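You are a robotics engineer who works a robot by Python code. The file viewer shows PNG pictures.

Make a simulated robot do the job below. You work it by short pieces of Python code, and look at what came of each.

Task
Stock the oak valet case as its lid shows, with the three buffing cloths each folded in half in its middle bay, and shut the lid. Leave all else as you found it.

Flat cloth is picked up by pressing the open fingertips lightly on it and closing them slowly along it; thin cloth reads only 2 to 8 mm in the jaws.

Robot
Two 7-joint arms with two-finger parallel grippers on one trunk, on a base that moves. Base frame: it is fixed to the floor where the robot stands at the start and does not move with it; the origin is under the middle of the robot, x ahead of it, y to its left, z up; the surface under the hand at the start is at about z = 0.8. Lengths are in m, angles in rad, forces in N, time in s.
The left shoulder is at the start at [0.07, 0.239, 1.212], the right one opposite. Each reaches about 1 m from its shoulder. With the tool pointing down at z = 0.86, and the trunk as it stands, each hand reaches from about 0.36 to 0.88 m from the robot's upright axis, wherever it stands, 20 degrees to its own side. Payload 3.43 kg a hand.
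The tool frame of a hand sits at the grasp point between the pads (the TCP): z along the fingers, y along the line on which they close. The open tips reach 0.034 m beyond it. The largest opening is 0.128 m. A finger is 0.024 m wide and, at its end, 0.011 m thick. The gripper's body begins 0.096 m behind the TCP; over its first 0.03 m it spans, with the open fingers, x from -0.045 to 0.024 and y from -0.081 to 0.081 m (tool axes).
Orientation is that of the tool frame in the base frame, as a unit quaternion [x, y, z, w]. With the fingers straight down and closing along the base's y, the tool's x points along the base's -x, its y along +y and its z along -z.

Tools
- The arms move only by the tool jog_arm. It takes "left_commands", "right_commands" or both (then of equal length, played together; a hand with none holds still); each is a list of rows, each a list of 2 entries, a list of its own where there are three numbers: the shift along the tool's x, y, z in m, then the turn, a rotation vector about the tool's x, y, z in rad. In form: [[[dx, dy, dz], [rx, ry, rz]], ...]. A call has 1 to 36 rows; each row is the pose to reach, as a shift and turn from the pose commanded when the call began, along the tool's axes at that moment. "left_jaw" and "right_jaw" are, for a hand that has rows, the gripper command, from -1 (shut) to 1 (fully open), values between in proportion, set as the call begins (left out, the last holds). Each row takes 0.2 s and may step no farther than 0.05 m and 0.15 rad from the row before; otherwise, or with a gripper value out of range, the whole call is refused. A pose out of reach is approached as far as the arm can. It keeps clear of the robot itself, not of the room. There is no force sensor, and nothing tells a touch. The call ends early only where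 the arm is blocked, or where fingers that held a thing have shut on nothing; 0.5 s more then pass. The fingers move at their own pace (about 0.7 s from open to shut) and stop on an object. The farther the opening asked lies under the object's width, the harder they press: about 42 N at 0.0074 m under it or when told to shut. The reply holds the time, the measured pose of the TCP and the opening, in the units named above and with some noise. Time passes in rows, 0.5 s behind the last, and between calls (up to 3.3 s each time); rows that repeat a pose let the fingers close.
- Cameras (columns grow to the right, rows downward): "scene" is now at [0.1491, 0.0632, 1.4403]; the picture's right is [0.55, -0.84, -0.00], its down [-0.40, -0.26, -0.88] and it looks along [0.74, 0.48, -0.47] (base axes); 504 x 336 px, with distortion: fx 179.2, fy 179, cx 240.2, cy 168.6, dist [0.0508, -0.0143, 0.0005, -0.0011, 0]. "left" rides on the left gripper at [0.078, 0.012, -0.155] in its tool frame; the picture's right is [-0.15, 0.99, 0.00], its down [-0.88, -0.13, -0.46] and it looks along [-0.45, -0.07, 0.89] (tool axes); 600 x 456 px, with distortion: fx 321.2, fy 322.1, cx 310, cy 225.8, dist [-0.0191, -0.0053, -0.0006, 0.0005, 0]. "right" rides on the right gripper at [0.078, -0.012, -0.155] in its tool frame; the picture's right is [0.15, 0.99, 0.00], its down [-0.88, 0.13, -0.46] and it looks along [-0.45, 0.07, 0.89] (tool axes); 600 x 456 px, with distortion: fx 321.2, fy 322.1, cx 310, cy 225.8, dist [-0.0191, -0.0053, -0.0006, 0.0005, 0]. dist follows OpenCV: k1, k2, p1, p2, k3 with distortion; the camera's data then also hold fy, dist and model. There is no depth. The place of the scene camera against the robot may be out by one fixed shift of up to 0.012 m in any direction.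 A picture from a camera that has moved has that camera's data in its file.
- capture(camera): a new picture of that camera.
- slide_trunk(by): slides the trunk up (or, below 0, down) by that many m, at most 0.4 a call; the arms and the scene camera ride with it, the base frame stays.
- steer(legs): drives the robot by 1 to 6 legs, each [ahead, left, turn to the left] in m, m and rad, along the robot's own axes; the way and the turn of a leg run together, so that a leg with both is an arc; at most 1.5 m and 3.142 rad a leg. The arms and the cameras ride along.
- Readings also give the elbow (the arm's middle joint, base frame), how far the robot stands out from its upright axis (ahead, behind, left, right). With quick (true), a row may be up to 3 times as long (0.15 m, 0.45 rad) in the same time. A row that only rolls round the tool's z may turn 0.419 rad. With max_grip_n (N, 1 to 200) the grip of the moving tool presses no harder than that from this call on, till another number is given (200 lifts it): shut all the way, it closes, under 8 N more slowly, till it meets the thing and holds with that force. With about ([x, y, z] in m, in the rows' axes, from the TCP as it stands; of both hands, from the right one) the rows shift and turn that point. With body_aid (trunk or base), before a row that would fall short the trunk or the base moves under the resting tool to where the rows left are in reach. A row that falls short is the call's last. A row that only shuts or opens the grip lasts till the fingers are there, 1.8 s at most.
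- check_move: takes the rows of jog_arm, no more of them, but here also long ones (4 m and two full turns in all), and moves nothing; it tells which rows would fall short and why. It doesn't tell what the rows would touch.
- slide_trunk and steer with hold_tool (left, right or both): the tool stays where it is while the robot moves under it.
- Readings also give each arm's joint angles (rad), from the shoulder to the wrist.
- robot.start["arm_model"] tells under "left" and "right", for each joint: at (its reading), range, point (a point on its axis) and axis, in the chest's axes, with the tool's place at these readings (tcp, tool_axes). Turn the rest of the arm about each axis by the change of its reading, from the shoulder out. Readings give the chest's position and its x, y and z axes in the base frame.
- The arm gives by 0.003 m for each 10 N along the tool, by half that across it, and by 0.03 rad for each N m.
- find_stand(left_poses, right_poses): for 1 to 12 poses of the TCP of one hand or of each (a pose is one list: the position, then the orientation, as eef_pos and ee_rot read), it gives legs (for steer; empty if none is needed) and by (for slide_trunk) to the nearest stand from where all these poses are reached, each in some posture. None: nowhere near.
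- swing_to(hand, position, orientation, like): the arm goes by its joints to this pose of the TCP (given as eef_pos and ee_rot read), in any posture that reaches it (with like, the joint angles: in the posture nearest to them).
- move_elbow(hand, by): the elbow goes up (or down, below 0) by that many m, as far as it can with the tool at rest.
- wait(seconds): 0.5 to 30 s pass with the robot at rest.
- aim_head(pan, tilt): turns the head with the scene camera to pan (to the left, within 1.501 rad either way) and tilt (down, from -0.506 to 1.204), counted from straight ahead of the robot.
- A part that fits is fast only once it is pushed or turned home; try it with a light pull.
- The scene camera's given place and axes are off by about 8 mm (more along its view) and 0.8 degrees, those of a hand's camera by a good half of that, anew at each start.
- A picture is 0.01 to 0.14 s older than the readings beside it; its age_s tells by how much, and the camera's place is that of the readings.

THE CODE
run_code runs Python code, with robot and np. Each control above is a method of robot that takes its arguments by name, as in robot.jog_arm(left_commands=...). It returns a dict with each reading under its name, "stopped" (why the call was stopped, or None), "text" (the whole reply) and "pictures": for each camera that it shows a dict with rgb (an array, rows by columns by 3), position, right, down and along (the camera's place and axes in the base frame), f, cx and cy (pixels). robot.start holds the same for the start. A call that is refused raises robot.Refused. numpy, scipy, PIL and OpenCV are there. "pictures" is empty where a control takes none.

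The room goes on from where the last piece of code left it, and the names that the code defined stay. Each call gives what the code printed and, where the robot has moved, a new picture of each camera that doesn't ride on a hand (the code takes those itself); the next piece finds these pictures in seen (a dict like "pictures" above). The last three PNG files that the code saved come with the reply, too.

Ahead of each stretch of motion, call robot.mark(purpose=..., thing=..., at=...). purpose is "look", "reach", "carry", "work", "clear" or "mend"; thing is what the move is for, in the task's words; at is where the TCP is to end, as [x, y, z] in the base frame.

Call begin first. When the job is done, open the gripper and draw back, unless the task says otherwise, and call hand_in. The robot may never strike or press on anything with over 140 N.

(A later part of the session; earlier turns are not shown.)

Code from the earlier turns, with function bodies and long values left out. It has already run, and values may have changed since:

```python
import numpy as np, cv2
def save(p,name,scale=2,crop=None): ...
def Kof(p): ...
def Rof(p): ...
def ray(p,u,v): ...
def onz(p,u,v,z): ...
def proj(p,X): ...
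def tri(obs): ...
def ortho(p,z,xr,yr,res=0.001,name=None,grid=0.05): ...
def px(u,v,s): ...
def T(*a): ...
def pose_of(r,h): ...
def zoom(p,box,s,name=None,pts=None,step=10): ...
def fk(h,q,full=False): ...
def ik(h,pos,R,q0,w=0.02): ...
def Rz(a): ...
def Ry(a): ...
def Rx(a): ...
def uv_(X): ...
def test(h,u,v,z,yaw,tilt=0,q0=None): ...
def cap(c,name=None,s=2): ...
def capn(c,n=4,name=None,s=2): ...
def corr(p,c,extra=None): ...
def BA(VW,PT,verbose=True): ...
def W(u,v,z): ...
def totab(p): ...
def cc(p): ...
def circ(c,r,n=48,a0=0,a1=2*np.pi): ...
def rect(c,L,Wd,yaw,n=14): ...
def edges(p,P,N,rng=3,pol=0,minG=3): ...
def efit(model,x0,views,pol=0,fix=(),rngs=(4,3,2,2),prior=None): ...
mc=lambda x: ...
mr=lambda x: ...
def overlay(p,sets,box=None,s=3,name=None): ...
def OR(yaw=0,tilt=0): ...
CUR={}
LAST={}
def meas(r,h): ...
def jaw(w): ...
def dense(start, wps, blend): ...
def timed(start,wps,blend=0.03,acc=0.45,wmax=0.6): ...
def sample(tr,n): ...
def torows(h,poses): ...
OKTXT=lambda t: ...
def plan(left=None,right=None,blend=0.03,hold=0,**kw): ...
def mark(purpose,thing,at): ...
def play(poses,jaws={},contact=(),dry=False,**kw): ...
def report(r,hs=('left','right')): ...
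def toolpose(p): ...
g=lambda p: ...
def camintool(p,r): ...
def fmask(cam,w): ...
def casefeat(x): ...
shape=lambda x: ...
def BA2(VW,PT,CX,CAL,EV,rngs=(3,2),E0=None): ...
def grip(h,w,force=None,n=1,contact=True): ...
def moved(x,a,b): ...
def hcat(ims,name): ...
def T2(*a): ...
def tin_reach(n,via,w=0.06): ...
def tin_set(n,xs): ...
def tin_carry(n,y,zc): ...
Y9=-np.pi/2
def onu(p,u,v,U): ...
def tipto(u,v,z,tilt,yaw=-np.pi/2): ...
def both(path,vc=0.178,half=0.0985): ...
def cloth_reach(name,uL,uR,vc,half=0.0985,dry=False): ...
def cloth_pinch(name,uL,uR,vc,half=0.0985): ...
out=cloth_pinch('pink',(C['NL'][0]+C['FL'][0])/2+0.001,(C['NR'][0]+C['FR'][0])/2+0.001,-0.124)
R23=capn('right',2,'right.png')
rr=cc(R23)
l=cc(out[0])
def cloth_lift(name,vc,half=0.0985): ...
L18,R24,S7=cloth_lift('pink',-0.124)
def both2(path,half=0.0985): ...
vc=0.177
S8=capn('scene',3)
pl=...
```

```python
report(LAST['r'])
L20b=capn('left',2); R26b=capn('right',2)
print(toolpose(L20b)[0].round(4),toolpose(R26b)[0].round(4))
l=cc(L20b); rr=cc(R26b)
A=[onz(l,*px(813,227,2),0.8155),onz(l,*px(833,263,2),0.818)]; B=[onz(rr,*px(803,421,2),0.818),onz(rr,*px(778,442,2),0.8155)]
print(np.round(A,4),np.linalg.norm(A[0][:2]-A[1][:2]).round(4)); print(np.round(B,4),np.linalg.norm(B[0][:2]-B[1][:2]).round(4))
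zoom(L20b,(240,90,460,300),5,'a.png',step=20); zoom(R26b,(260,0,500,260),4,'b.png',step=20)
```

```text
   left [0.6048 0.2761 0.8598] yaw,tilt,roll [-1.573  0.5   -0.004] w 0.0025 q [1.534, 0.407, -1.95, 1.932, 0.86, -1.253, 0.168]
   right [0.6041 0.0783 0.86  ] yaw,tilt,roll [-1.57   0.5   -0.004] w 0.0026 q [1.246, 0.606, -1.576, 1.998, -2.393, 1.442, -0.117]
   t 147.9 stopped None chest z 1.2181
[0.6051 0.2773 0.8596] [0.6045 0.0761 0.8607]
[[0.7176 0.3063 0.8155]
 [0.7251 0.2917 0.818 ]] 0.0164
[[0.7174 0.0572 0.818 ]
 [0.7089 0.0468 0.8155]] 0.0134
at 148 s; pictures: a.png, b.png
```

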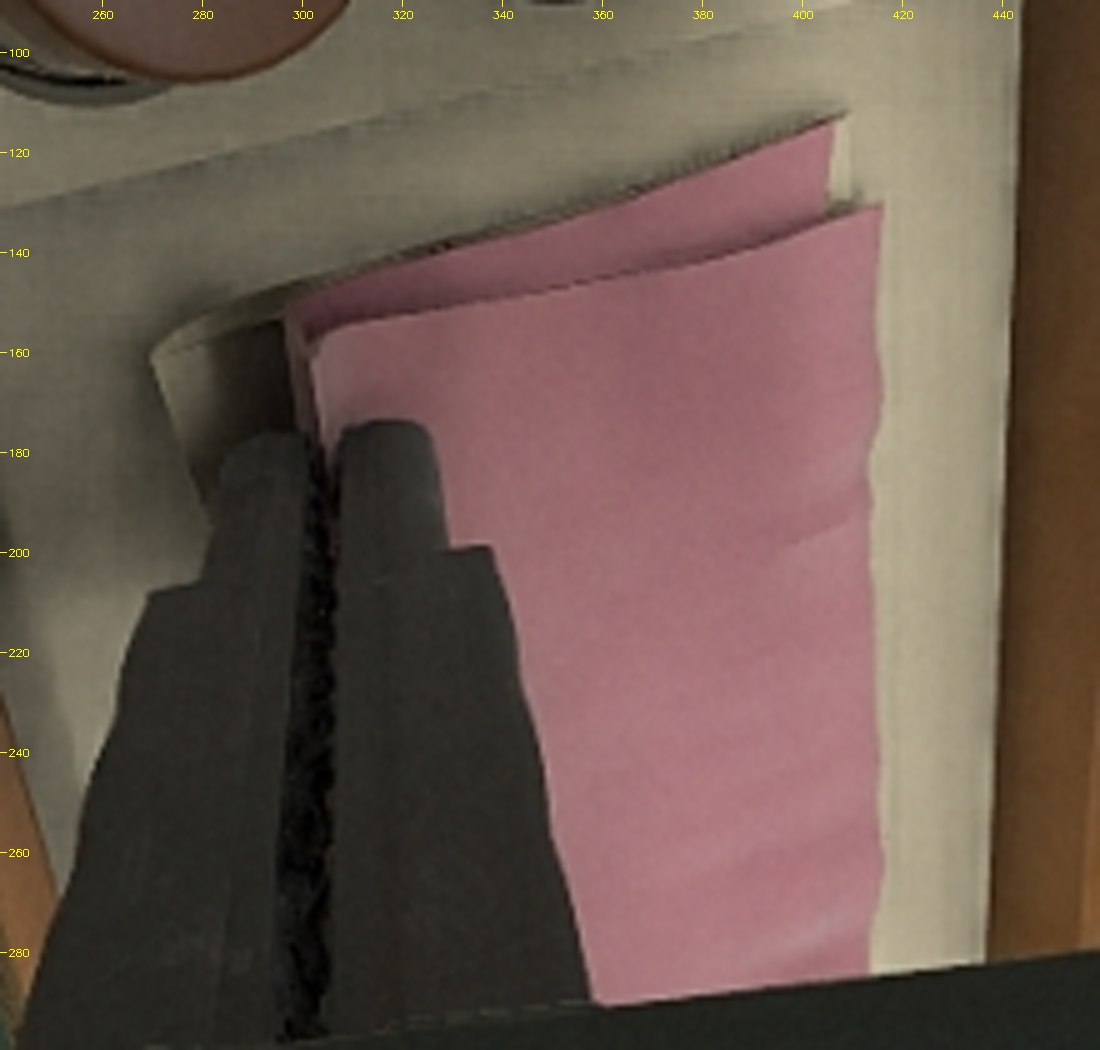

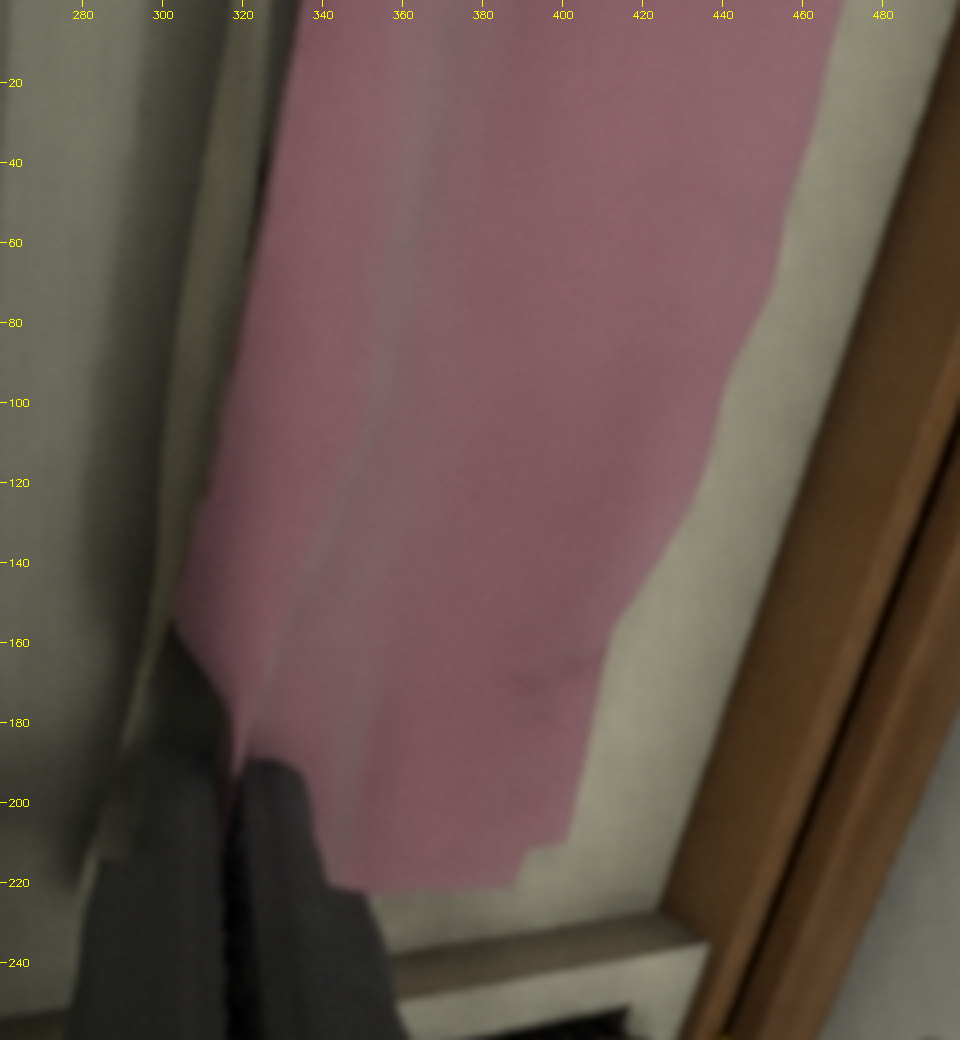

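```python
mark('clear','pink buffing cloth',tipto(0.595,vc+0.0985,0.905,0.3)[0])
rg=grip(['left','right'],0.028)
pl=plan(**both([(0.611,0.860,0.47,0.06),(0.595,0.905,0.3,0.12)],vc=vc),blend=0.015,acc=0.3)
r=play(pl)
L21=capn('left',2,'left.png'); R27=capn('right',2,'right.png'); S9=capn('scene',3); zoom(S9,(100,110,340,270),5,'scene.png',step=20)
```

```text
left [0.605  0.2758 0.8598] yaw,tilt,roll [-1.573  0.497 -0.004] w 0.0286 q [1.534, 0.407, -1.95, 1.932, 0.862, -1.253, 0.168]
   right [0.605  0.078  0.8599] yaw,tilt,roll [-1.569  0.497 -0.   ] w 0.0276 q [1.248, 0.606, -1.574, 1.997, -2.391, 1.44, -0.12]
   t 148.9 stopped None chest z 1.218
left err mm [-0.3 -0.7  0.2] rad [ 0.    -0.003 -0.004]
right err mm [ 0.3 -0.9  0.1] rad [ 0.005 -0.003  0.001]
   left [0.5846 0.2748 0.9377] yaw,tilt,roll [-1.574e+00  3.030e-01 -1.000e-03] w 0.0286 q [1.681, 0.424, -1.855, 1.93, 1.262, -1.299, -0.003]
   right [0.5852 0.0776 0.9376] yaw,tilt,roll [-1.569  0.303  0.005] w 0.0276 q [1.388, 0.607, -1.475, 1.997, -2.011, 1.559, -0.197]
   t 150.9 stopped None chest z 1.2162
at 151 s; pictures: scene, left.png, right.png, scene.png
```

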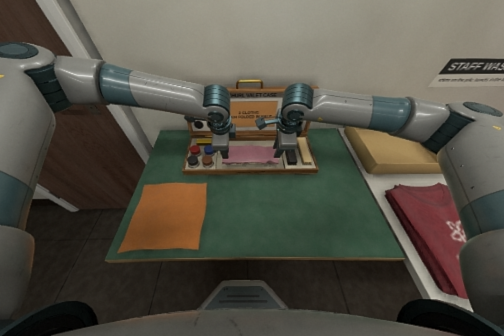

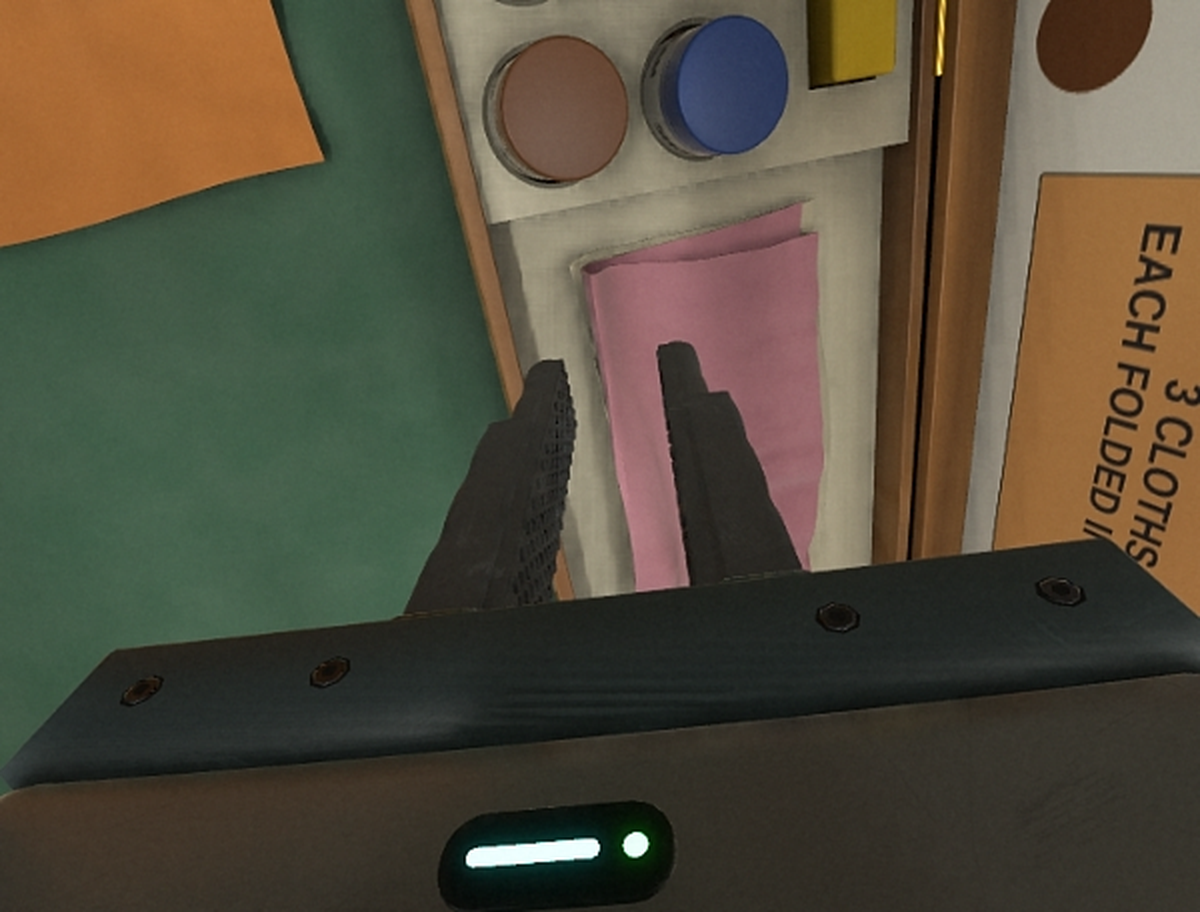

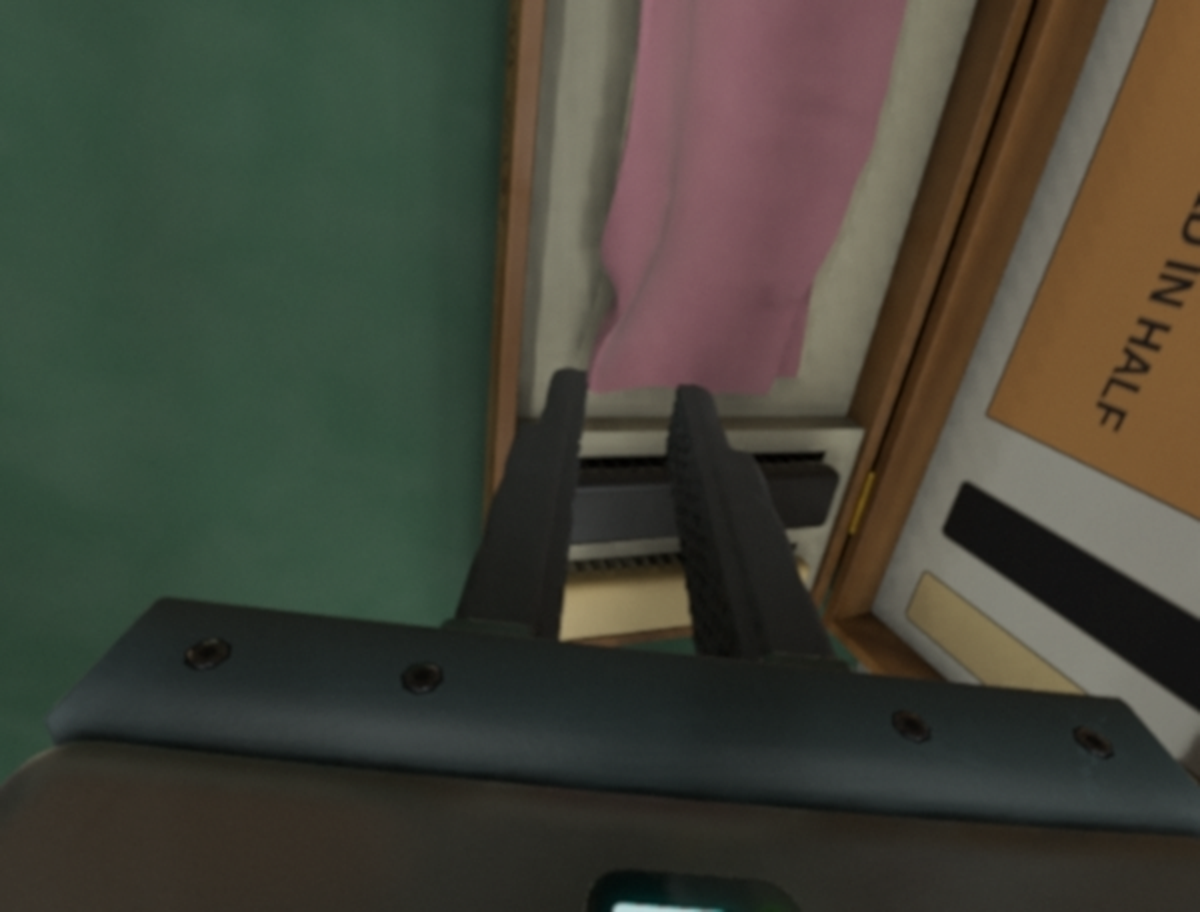

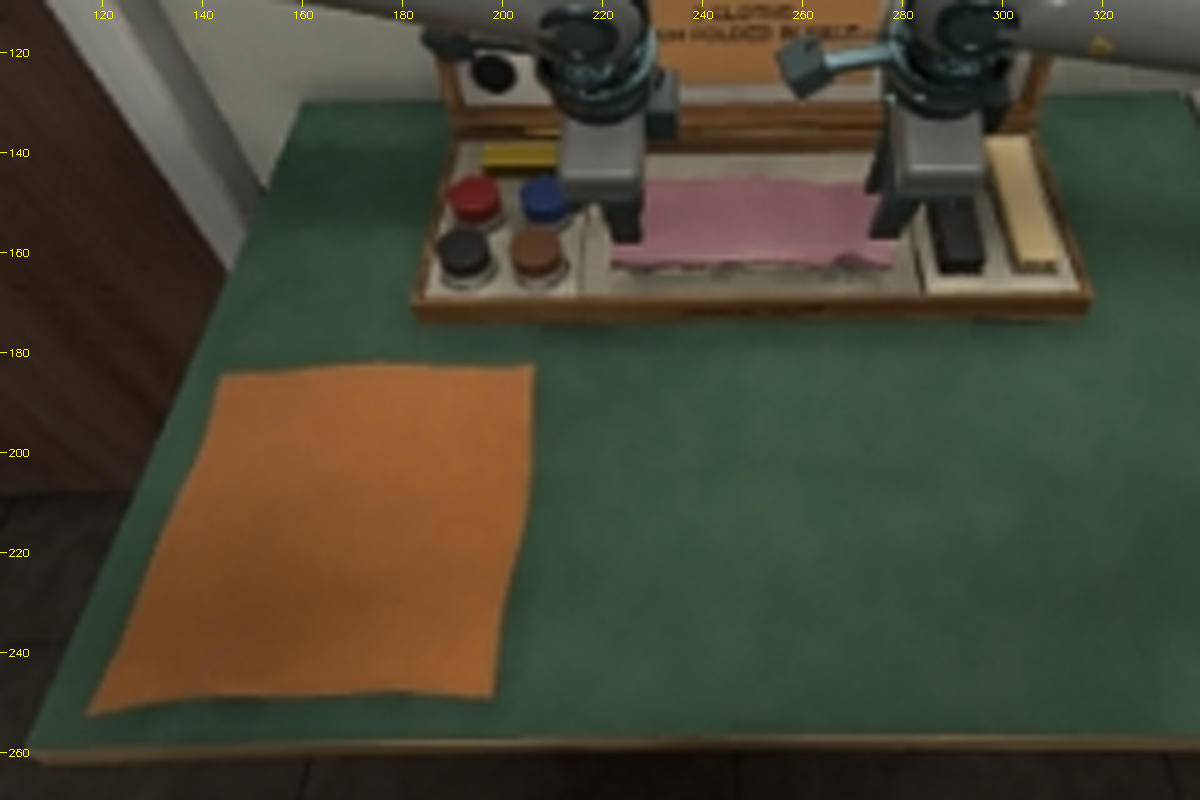

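```python
L22,R28=cloth_reach('orange',0.392,0.395,0.475)
```

```text
left err mm [-0.  -0.5  0.2] rad [-0.004  0.002 -0.   ]
right err mm [ 0.4  0.1 -0.3] rad [ 0.     0.    -0.002]
   left [0.392  0.573  0.8502] yaw,tilt,roll [-1.571 -0.002 -0.004] w 0.0565 q [1.607, 1.218, -2.047, 2.29, 1.278, -1.232, -0.456]
   right [0.3954 0.3766 0.8497] yaw,tilt,roll [-1.573 -0.    -0.   ] w 0.0556 q [1.213, -0.089, -1.574, 1.747, -1.922, 1.658, 0.253]
   t 154.9 stopped None chest z 1.2171
at 155 s; pictures: scene, left.png, right.png
```

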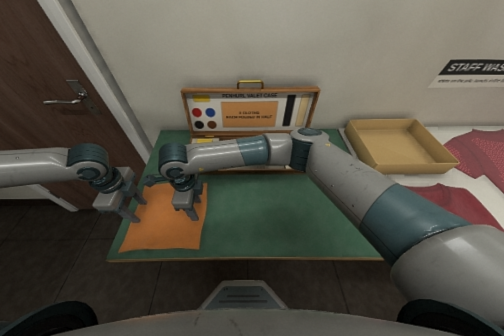

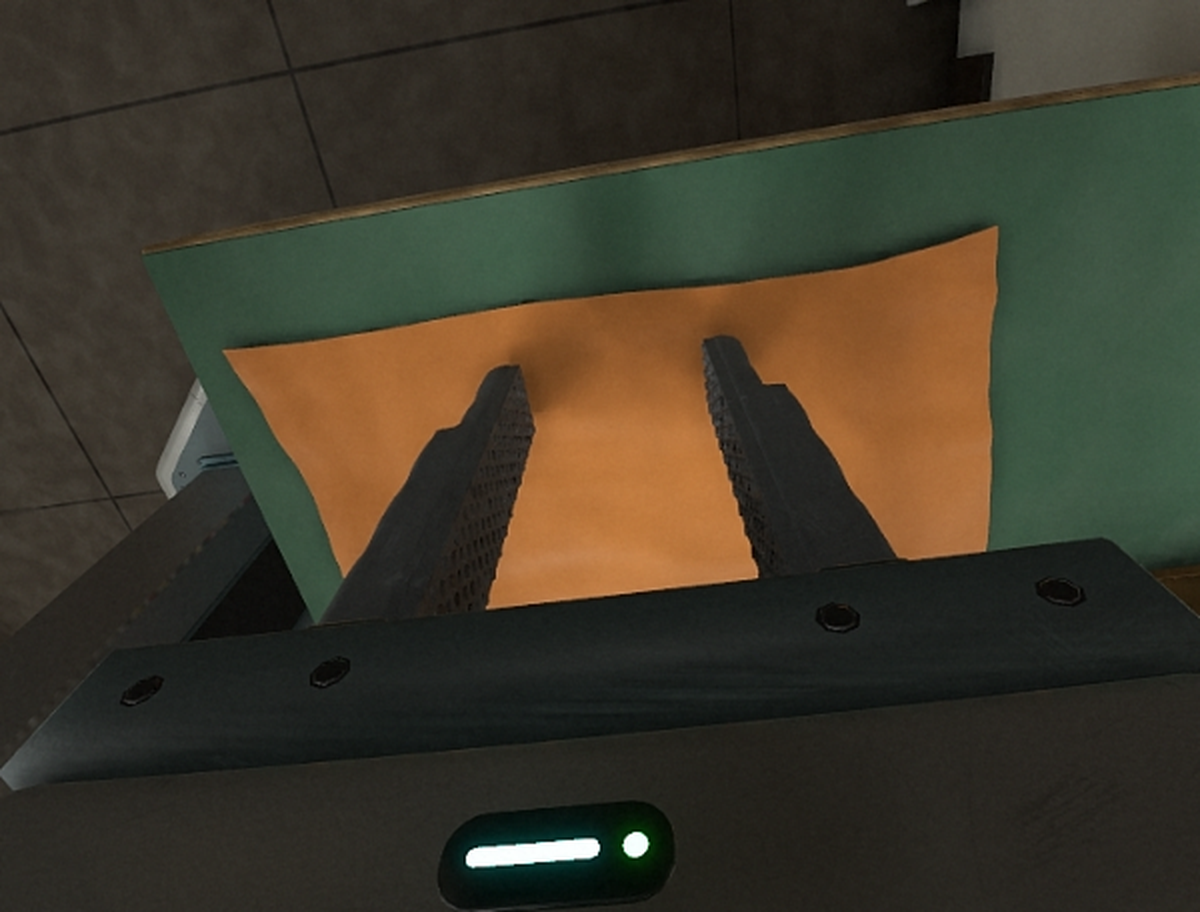

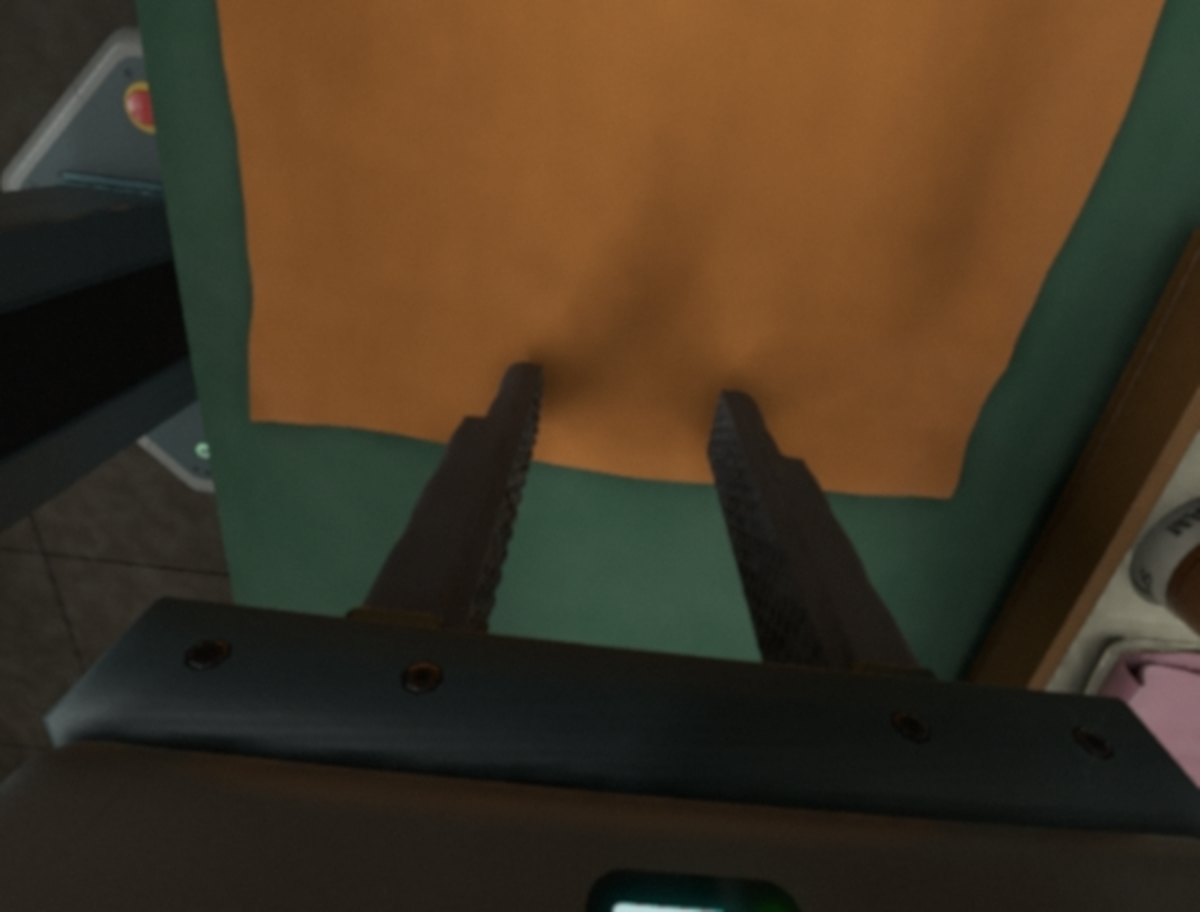

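```python
l=cc(L22); rr=cc(R28)
C={n:onz(p,*px(u,v,2),0.8035) for n,p,u,v in(('NL',l,222,350),('FL',l,998,226),('NR',rr,250,421),('FR',rr,953,498))}; print({k:v.round(4) for k,v in C.items()})
uL=(C['NL'][0]+C['FL'][0])/2+0.001; uR=(C['NR'][0]+C['FR'][0])/2+0.001; vo=0.475
r=play(plan(left=[((uL,vo+0.0985,0.8335),OR(Y9),0.03)],right=[((uR,vo-0.0985,0.8335),OR(Y9),0.03)]),contact=('left','right'))
zs=[meas(r,h)[0][2] for h in('left','right')]
if min(zs)>0.8348:
    mark('work','orange buffing cloth',(uL,vo+0.0985,0.8345))
    rg=grip(['left','right'],None,7,n=7)
L23=capn('left',2,'left.png'); R29=capn('right',2,'right.png')
```

```text
{'NL': array([0.2629, 0.6009, 0.8035]), 'FL': array([0.5136, 0.604 , 0.8035]), 'NR': array([0.2668, 0.347 , 0.8035]), 'FR': array([0.5212, 0.3512, 0.8035])}
left err mm [-0.2 -0.1  2.2] rad [ 0.006 -0.001 -0.   ]
right err mm [ 0.4 -0.   2.2] rad [-0.001  0.002 -0.   ]
   left [0.3891 0.5734 0.8357] yaw,tilt,roll [-1.571e+00  1.000e-03  6.000e-03] w 0.0565 q [1.58, 1.204, -2.07, 2.279, 1.232, -1.208, -0.436]
   right [0.3954 0.3765 0.8357] yaw,tilt,roll [-1.571e+00 -2.000e-03 -1.000e-03] w 0.0556 q [1.196, -0.089, -1.595, 1.726, -1.941, 1.639, 0.239]
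   t 156.3 stopped None chest z 1.2184
   left [0.3881 0.5729 0.8359] yaw,tilt,roll [-1.568e+00 -1.000e-03  7.000e-03] w 0.0026 q [1.574, 1.206, -2.063, 2.283, 1.23, -1.213, -0.428]
   right [0.3946 0.3769 0.8357] yaw,tilt,roll [-1.565e+00 -1.000e-03 -6.000e-03] w 0.0026 q [1.197, -0.091, -1.597, 1.724, -1.939, 1.639, 0.236]
   t 162.1 stopped None chest z 1.2182
at 162 s; pictures: scene, left.png, right.png
```

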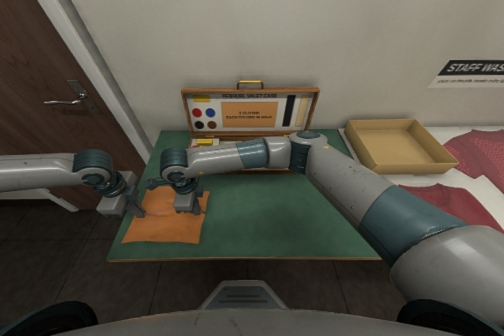

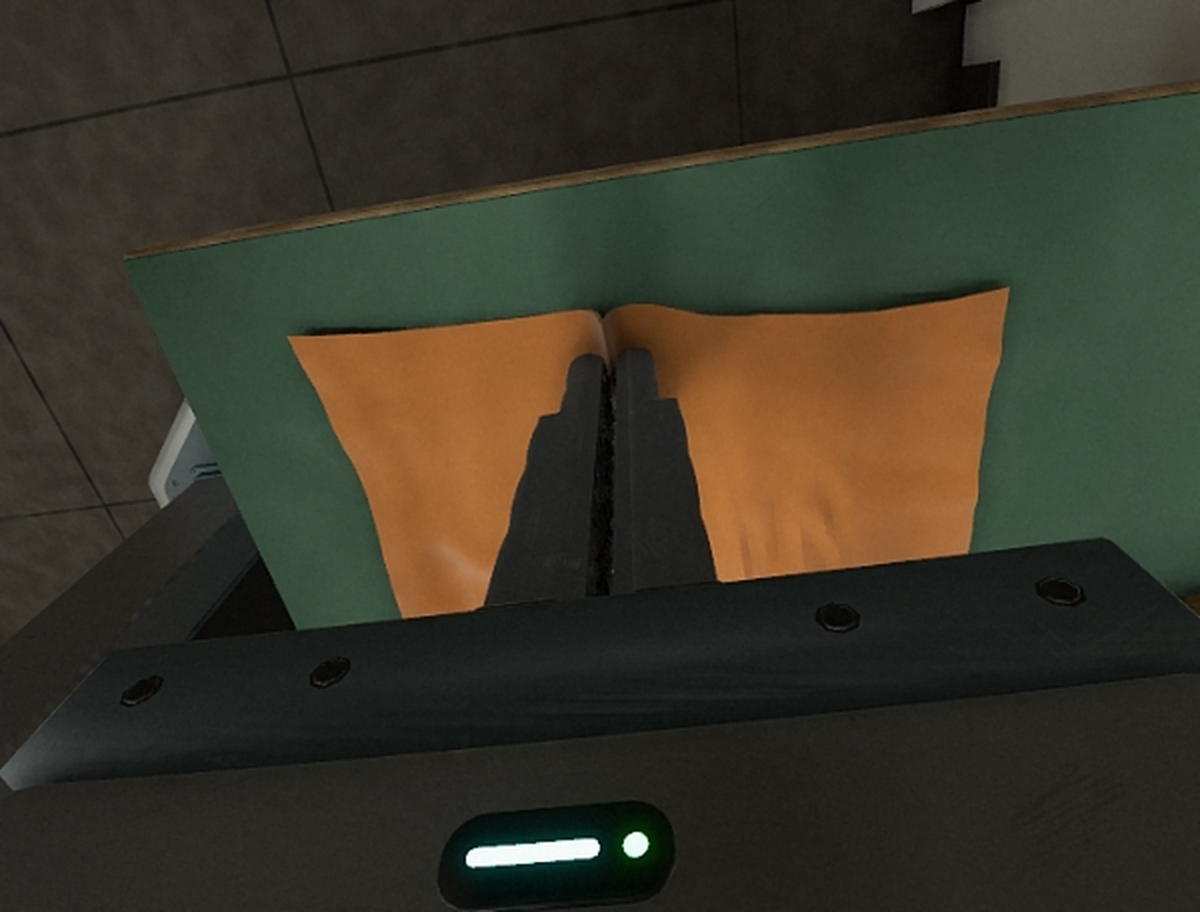

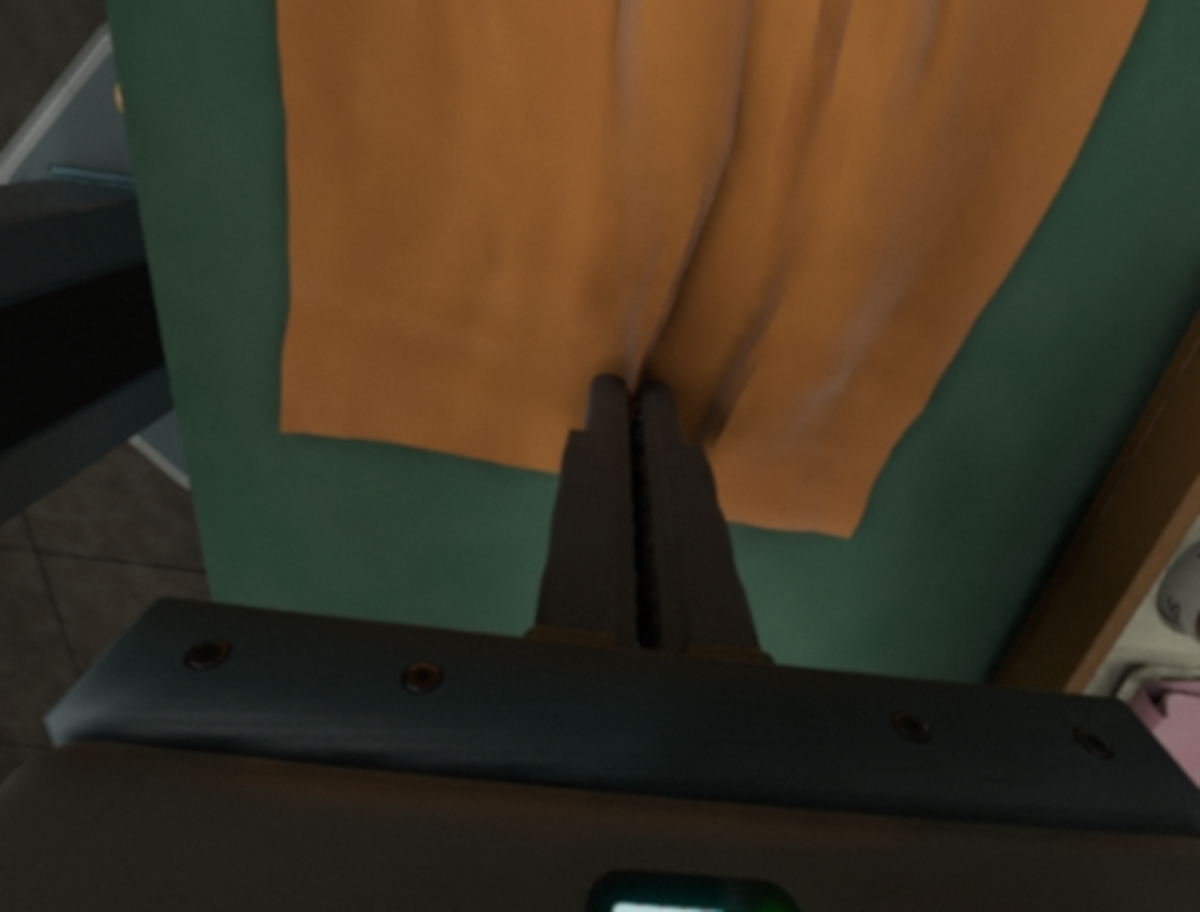

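```python
l=cc(L23); rr=cc(R29)
C2={n:onz(p,*px(u,v,2),0.8035) for n,p,u,v in(('NL',l,288,336),('FL',l,1009,287),('NR',rr,280,432),('FR',rr,852,538))}; print({k:v.round(4) for k,v in C2.items()})
print(toolpose(L23)[0].round(4),toolpose(R29)[0].round(4))
S10=capn('scene',4)
a=ortho(l,0.8035,(0.24,0.56),(0.45,0.64),0.0005); b=ortho(rr,0.8035,(0.24,0.56),(0.31,0.54),0.0005); c=ortho(cc(S10),0.8035,(0.24,0.56),(0.32,0.64),0.0005); hcat([a,b],'a.png'); hcat([c],'b.png')
```

```text
{'NL': array([0.2914, 0.6052, 0.8035]), 'FL': array([0.5078, 0.5899, 0.8035]), 'NR': array([0.2834, 0.3508, 0.8035]), 'FR': array([0.4816, 0.3379, 0.8035])}
[0.3884 0.5742 0.836 ] [0.3951 0.3747 0.8358]
at 162 s; pictures: a.png, b.png
```

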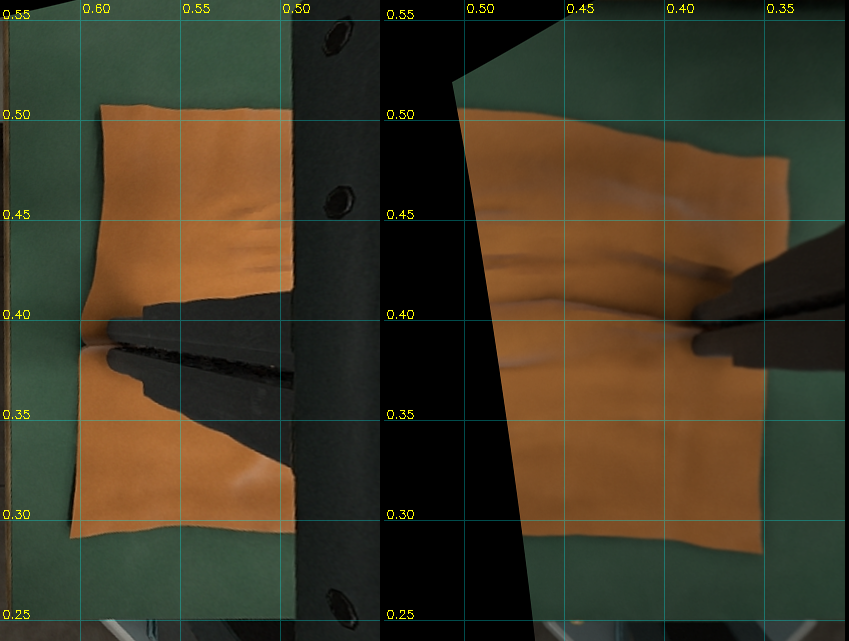

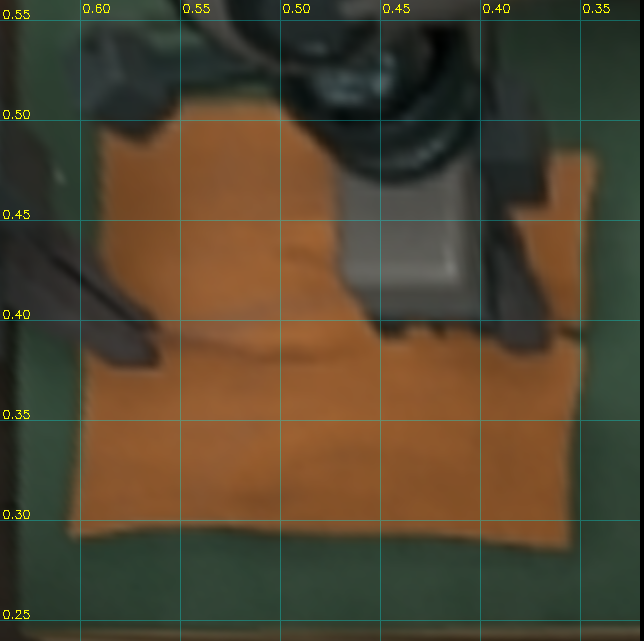

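```python
mark('mend','orange buffing cloth',(uL,vo+0.0985,0.8345))
rg=grip(['left','right'],0.066,n=3)
L24=capn('left',2,'left.png'); R30=capn('right',2,'right.png'); S11=capn('scene',4)
a=ortho(cc(L24),0.8035,(0.24,0.56),(0.45,0.64),0.0005); b=ortho(cc(R30),0.8035,(0.24,0.56),(0.31,0.54),0.0005); hcat([a,b],'a.png')
```

```text
left [0.3903 0.5732 0.8357] yaw,tilt,roll [-1.568e+00  1.000e-03  8.000e-03] w 0.0652 q [1.574, 1.204, -2.061, 2.281, 1.229, -1.215, -0.428]
   right [0.3966 0.3768 0.8357] yaw,tilt,roll [-1.565  0.002 -0.006] w 0.0655 q [1.199, -0.091, -1.597, 1.724, -1.941, 1.639, 0.236]
   t 163.3 stopped None chest z 1.2183
at 163 s; pictures: scene, left.png, right.png, a.png
```

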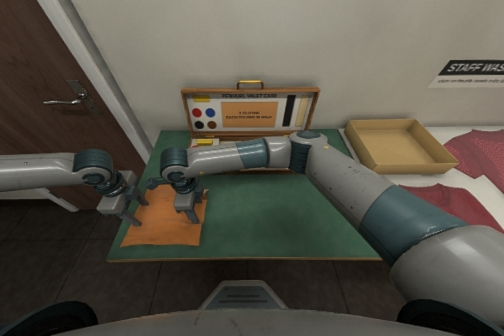

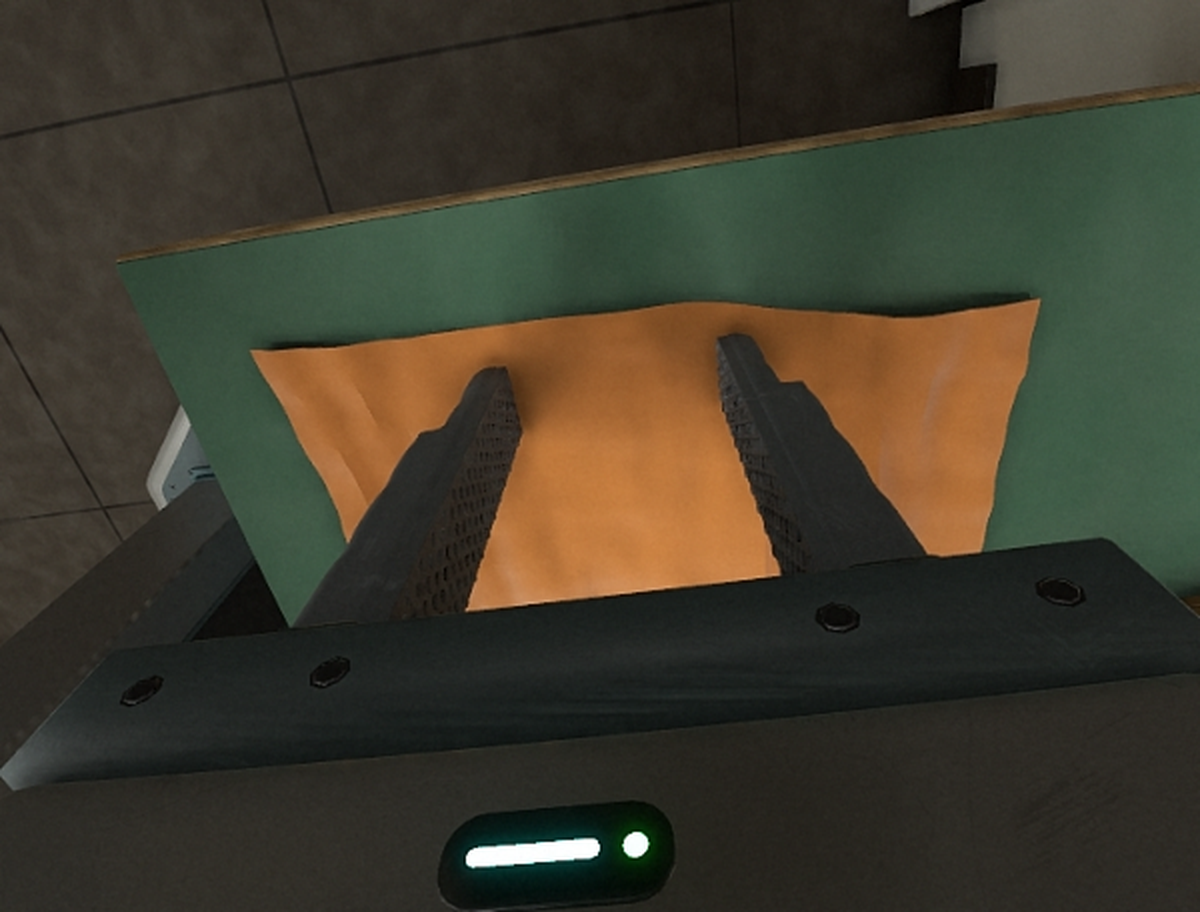

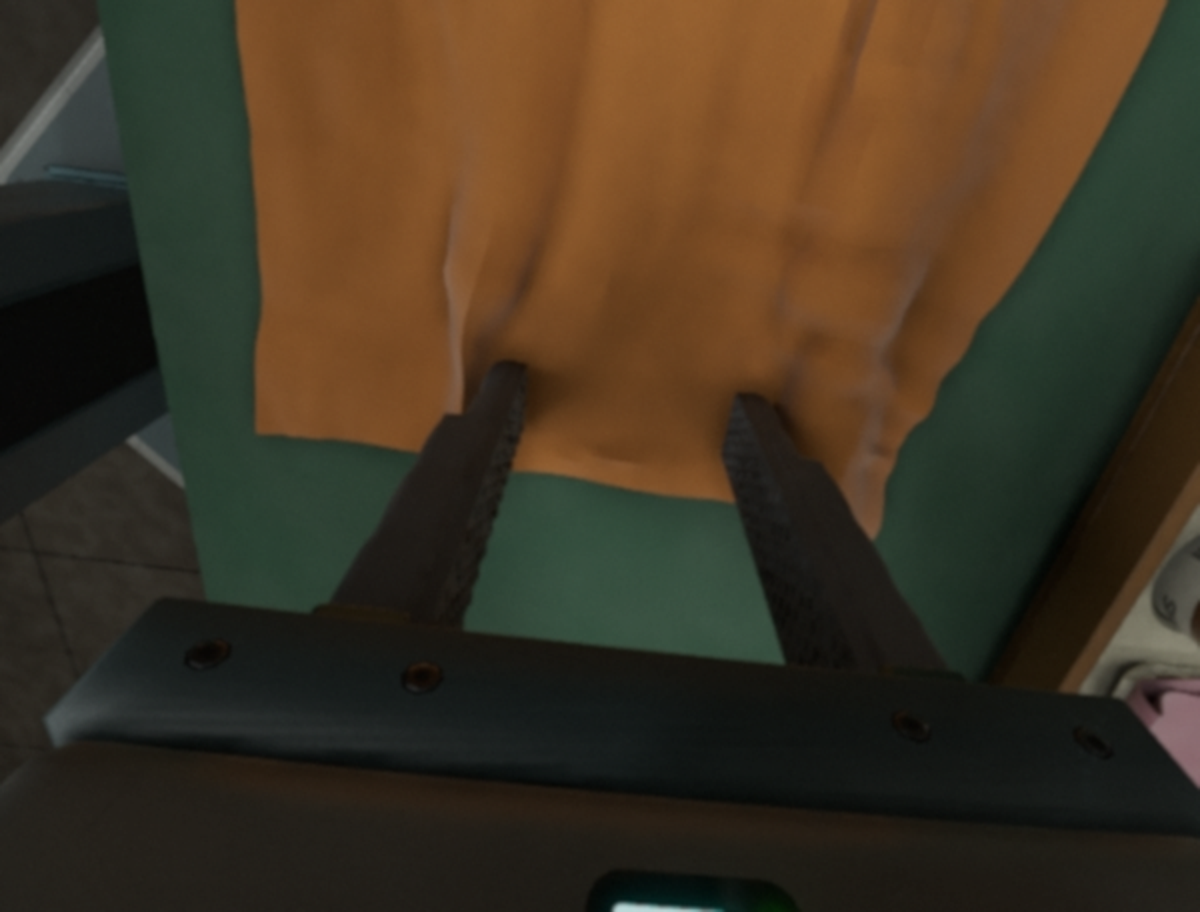

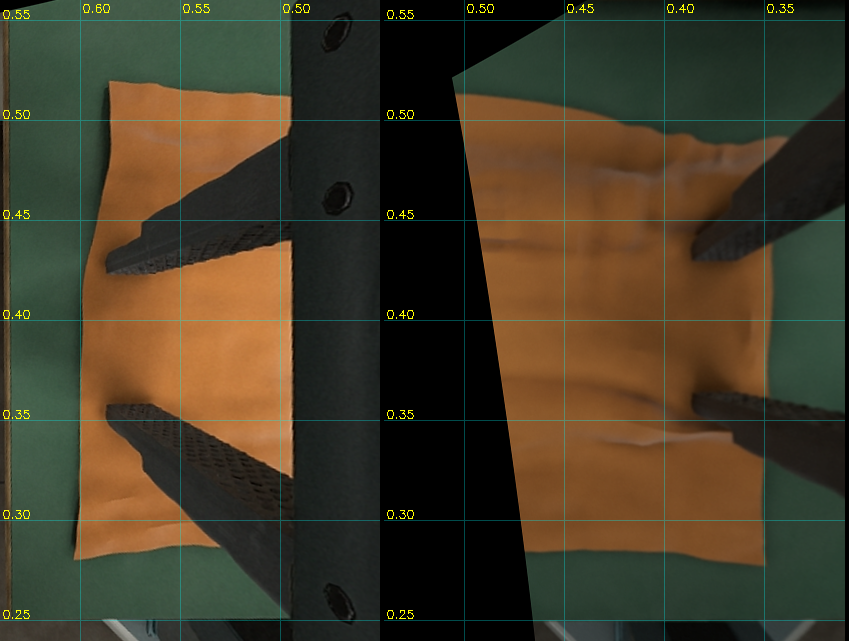

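```python
YO=Y9-0.05; pL=(0.398,0.5725); pR=(0.386,0.3755)
mark('mend','orange buffing cloth',(*pL,0.8345))
a=CUR['left'][0]; b=CUR['right'][0]
r=play(plan(left=[((a[0],a[1],0.848),OR(Y9),0.06),((*pL,0.851),OR(YO),0.06)],right=[((b[0],b[1],0.848),OR(Y9),0.06),((*pR,0.851),OR(YO),0.06)],blend=0.004))
L25=capn('left',2,'left.png'); R31=capn('right',2,'right.png'); S12=capn('scene',4)
a=ortho(cc(L25),0.8035,(0.24,0.56),(0.45,0.64),0.0005); b=ortho(cc(R31),0.8035,(0.24,0.56),(0.31,0.54),0.0005); hcat([a,b],'a.png')
```

```text
left err mm [-0.  -0.1 -0.2] rad [0.002 0.001 0.001]
right err mm [0.2 0.2 0.4] rad [-0.004  0.002  0.001]
   left [0.398  0.5724 0.8508] yaw,tilt,roll [-1.619e+00 -1.000e-03  2.000e-03] w 0.0659 q [1.604, 1.204, -2.04, 2.274, 1.281, -1.236, -0.504]
   right [0.3862 0.3757 0.8514] yaw,tilt,roll [-1.619 -0.002 -0.004] w 0.066 q [1.208, -0.093, -1.574, 1.768, -1.923, 1.67, 0.325]
   t 164.4 stopped None chest z 1.2181
at 164 s; pictures: scene, left.png, right.png, a.png
```

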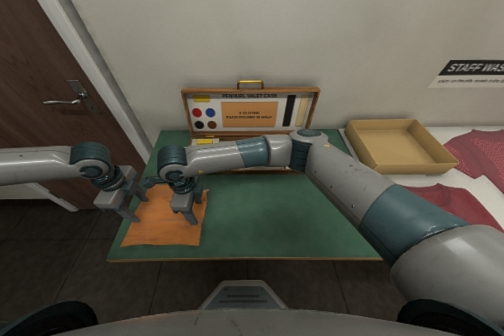

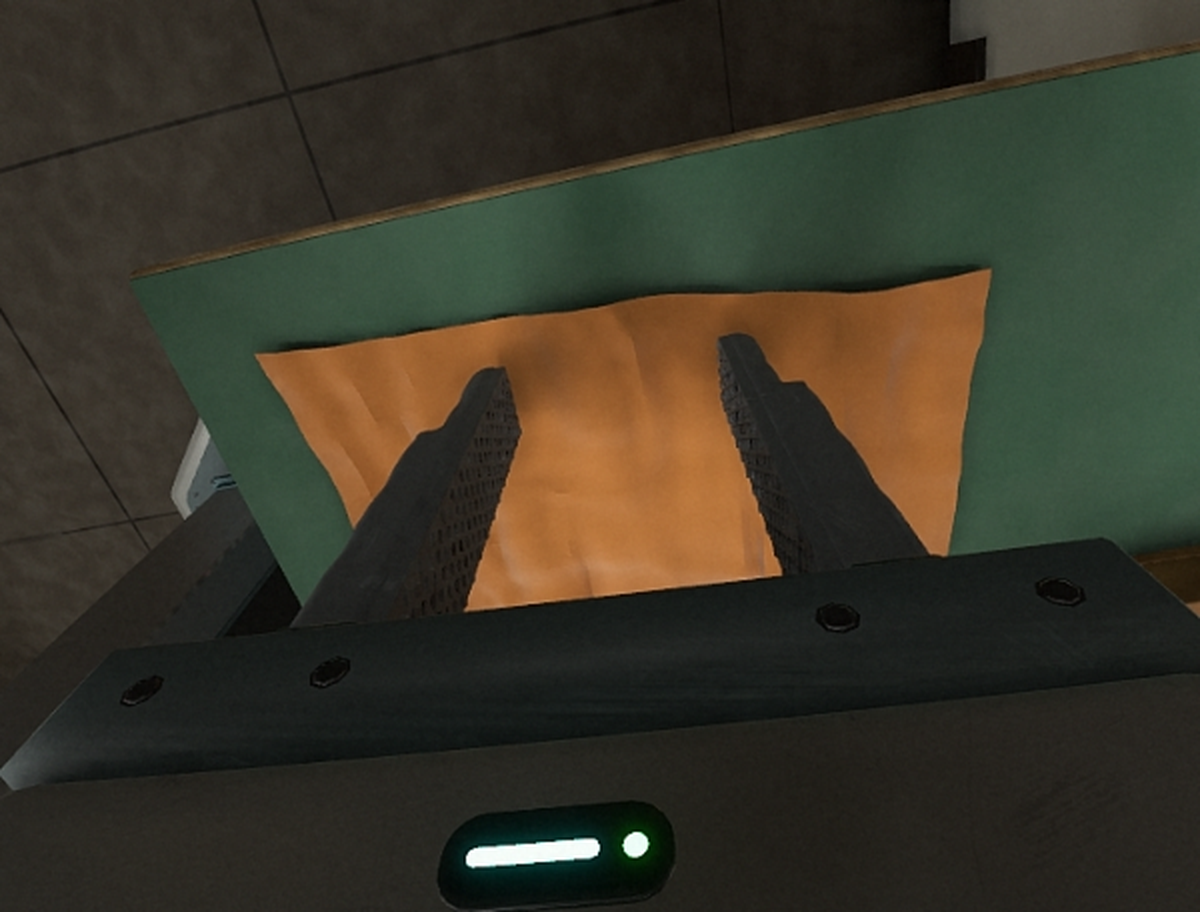

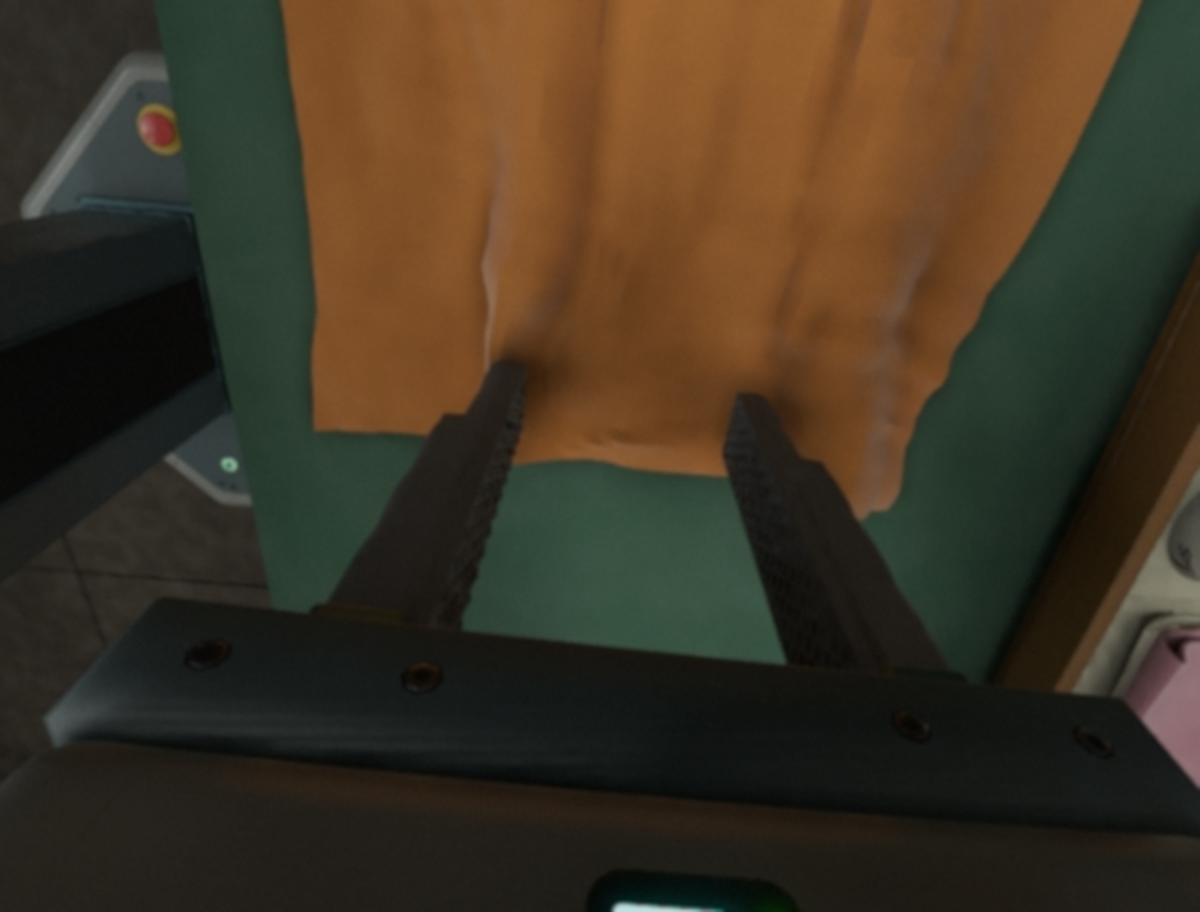

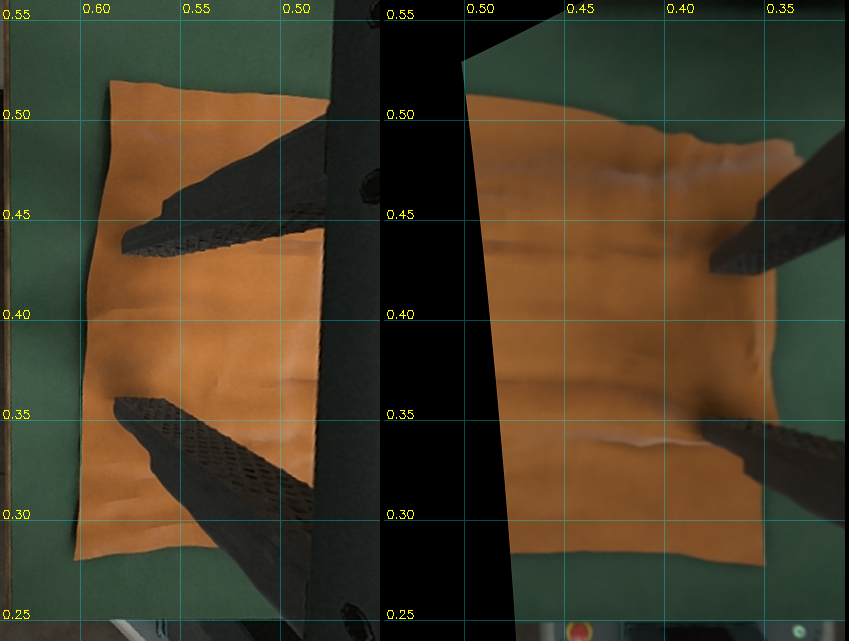

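```python
r=play(plan(left=[((*pL,0.8338),OR(YO),0.025)],right=[((*pR,0.8338),OR(YO),0.025)],acc=0.08),{'left':0.044,'right':0.044},contact=('left','right'),max_grip_n=200)
zs=[meas(r,h)[0][2] for h in('left','right')]
if min(zs)>0.8348:
    mark('work','orange buffing cloth',(*pL,0.8345))
    rg=grip(['left','right'],None,7,n=6)
L26=capn('left',2,'left.png'); R32=capn('right',2,'right.png')
a=ortho(cc(L26),0.8035,(0.24,0.56),(0.45,0.64),0.0005); b=ortho(cc(R32),0.8035,(0.24,0.56),(0.31,0.54),0.0005); hcat([a,b],'a.png')
```

```text
left err mm [-0.2  0.1  2. ] rad [ 0.002  0.001 -0.001]
right err mm [-0.3  0.2  2.1] rad [0.002 0.001 0.001]
   left [0.3978 0.5726 0.8358] yaw,tilt,roll [-1.622e+00 -1.000e-03  2.000e-03] w 0.0439 q [1.593, 1.19, -2.077, 2.257, 1.251, -1.199, -0.497]
   right [0.3857 0.3757 0.8359] yaw,tilt,roll [-1.619e+00 -1.000e-03  2.000e-03] w 0.044 q [1.187, -0.087, -1.593, 1.756, -1.948, 1.646, 0.312]
   t 165.9 stopped None chest z 1.2179
   left [0.3981 0.572  0.8358] yaw,tilt,roll [-1.618  0.005  0.006] w 0.0026 q [1.592, 1.189, -2.075, 2.262, 1.241, -1.201, -0.485]
   right [0.3851 0.3758 0.8357] yaw,tilt,roll [-1.618 -0.003 -0.002] w 0.0028 q [1.189, -0.091, -1.595, 1.752, -1.943, 1.649, 0.312]
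   t 170.3 stopped None chest z 1.2177
at 170 s; pictures: scene, left.png, right.png, a.png
```

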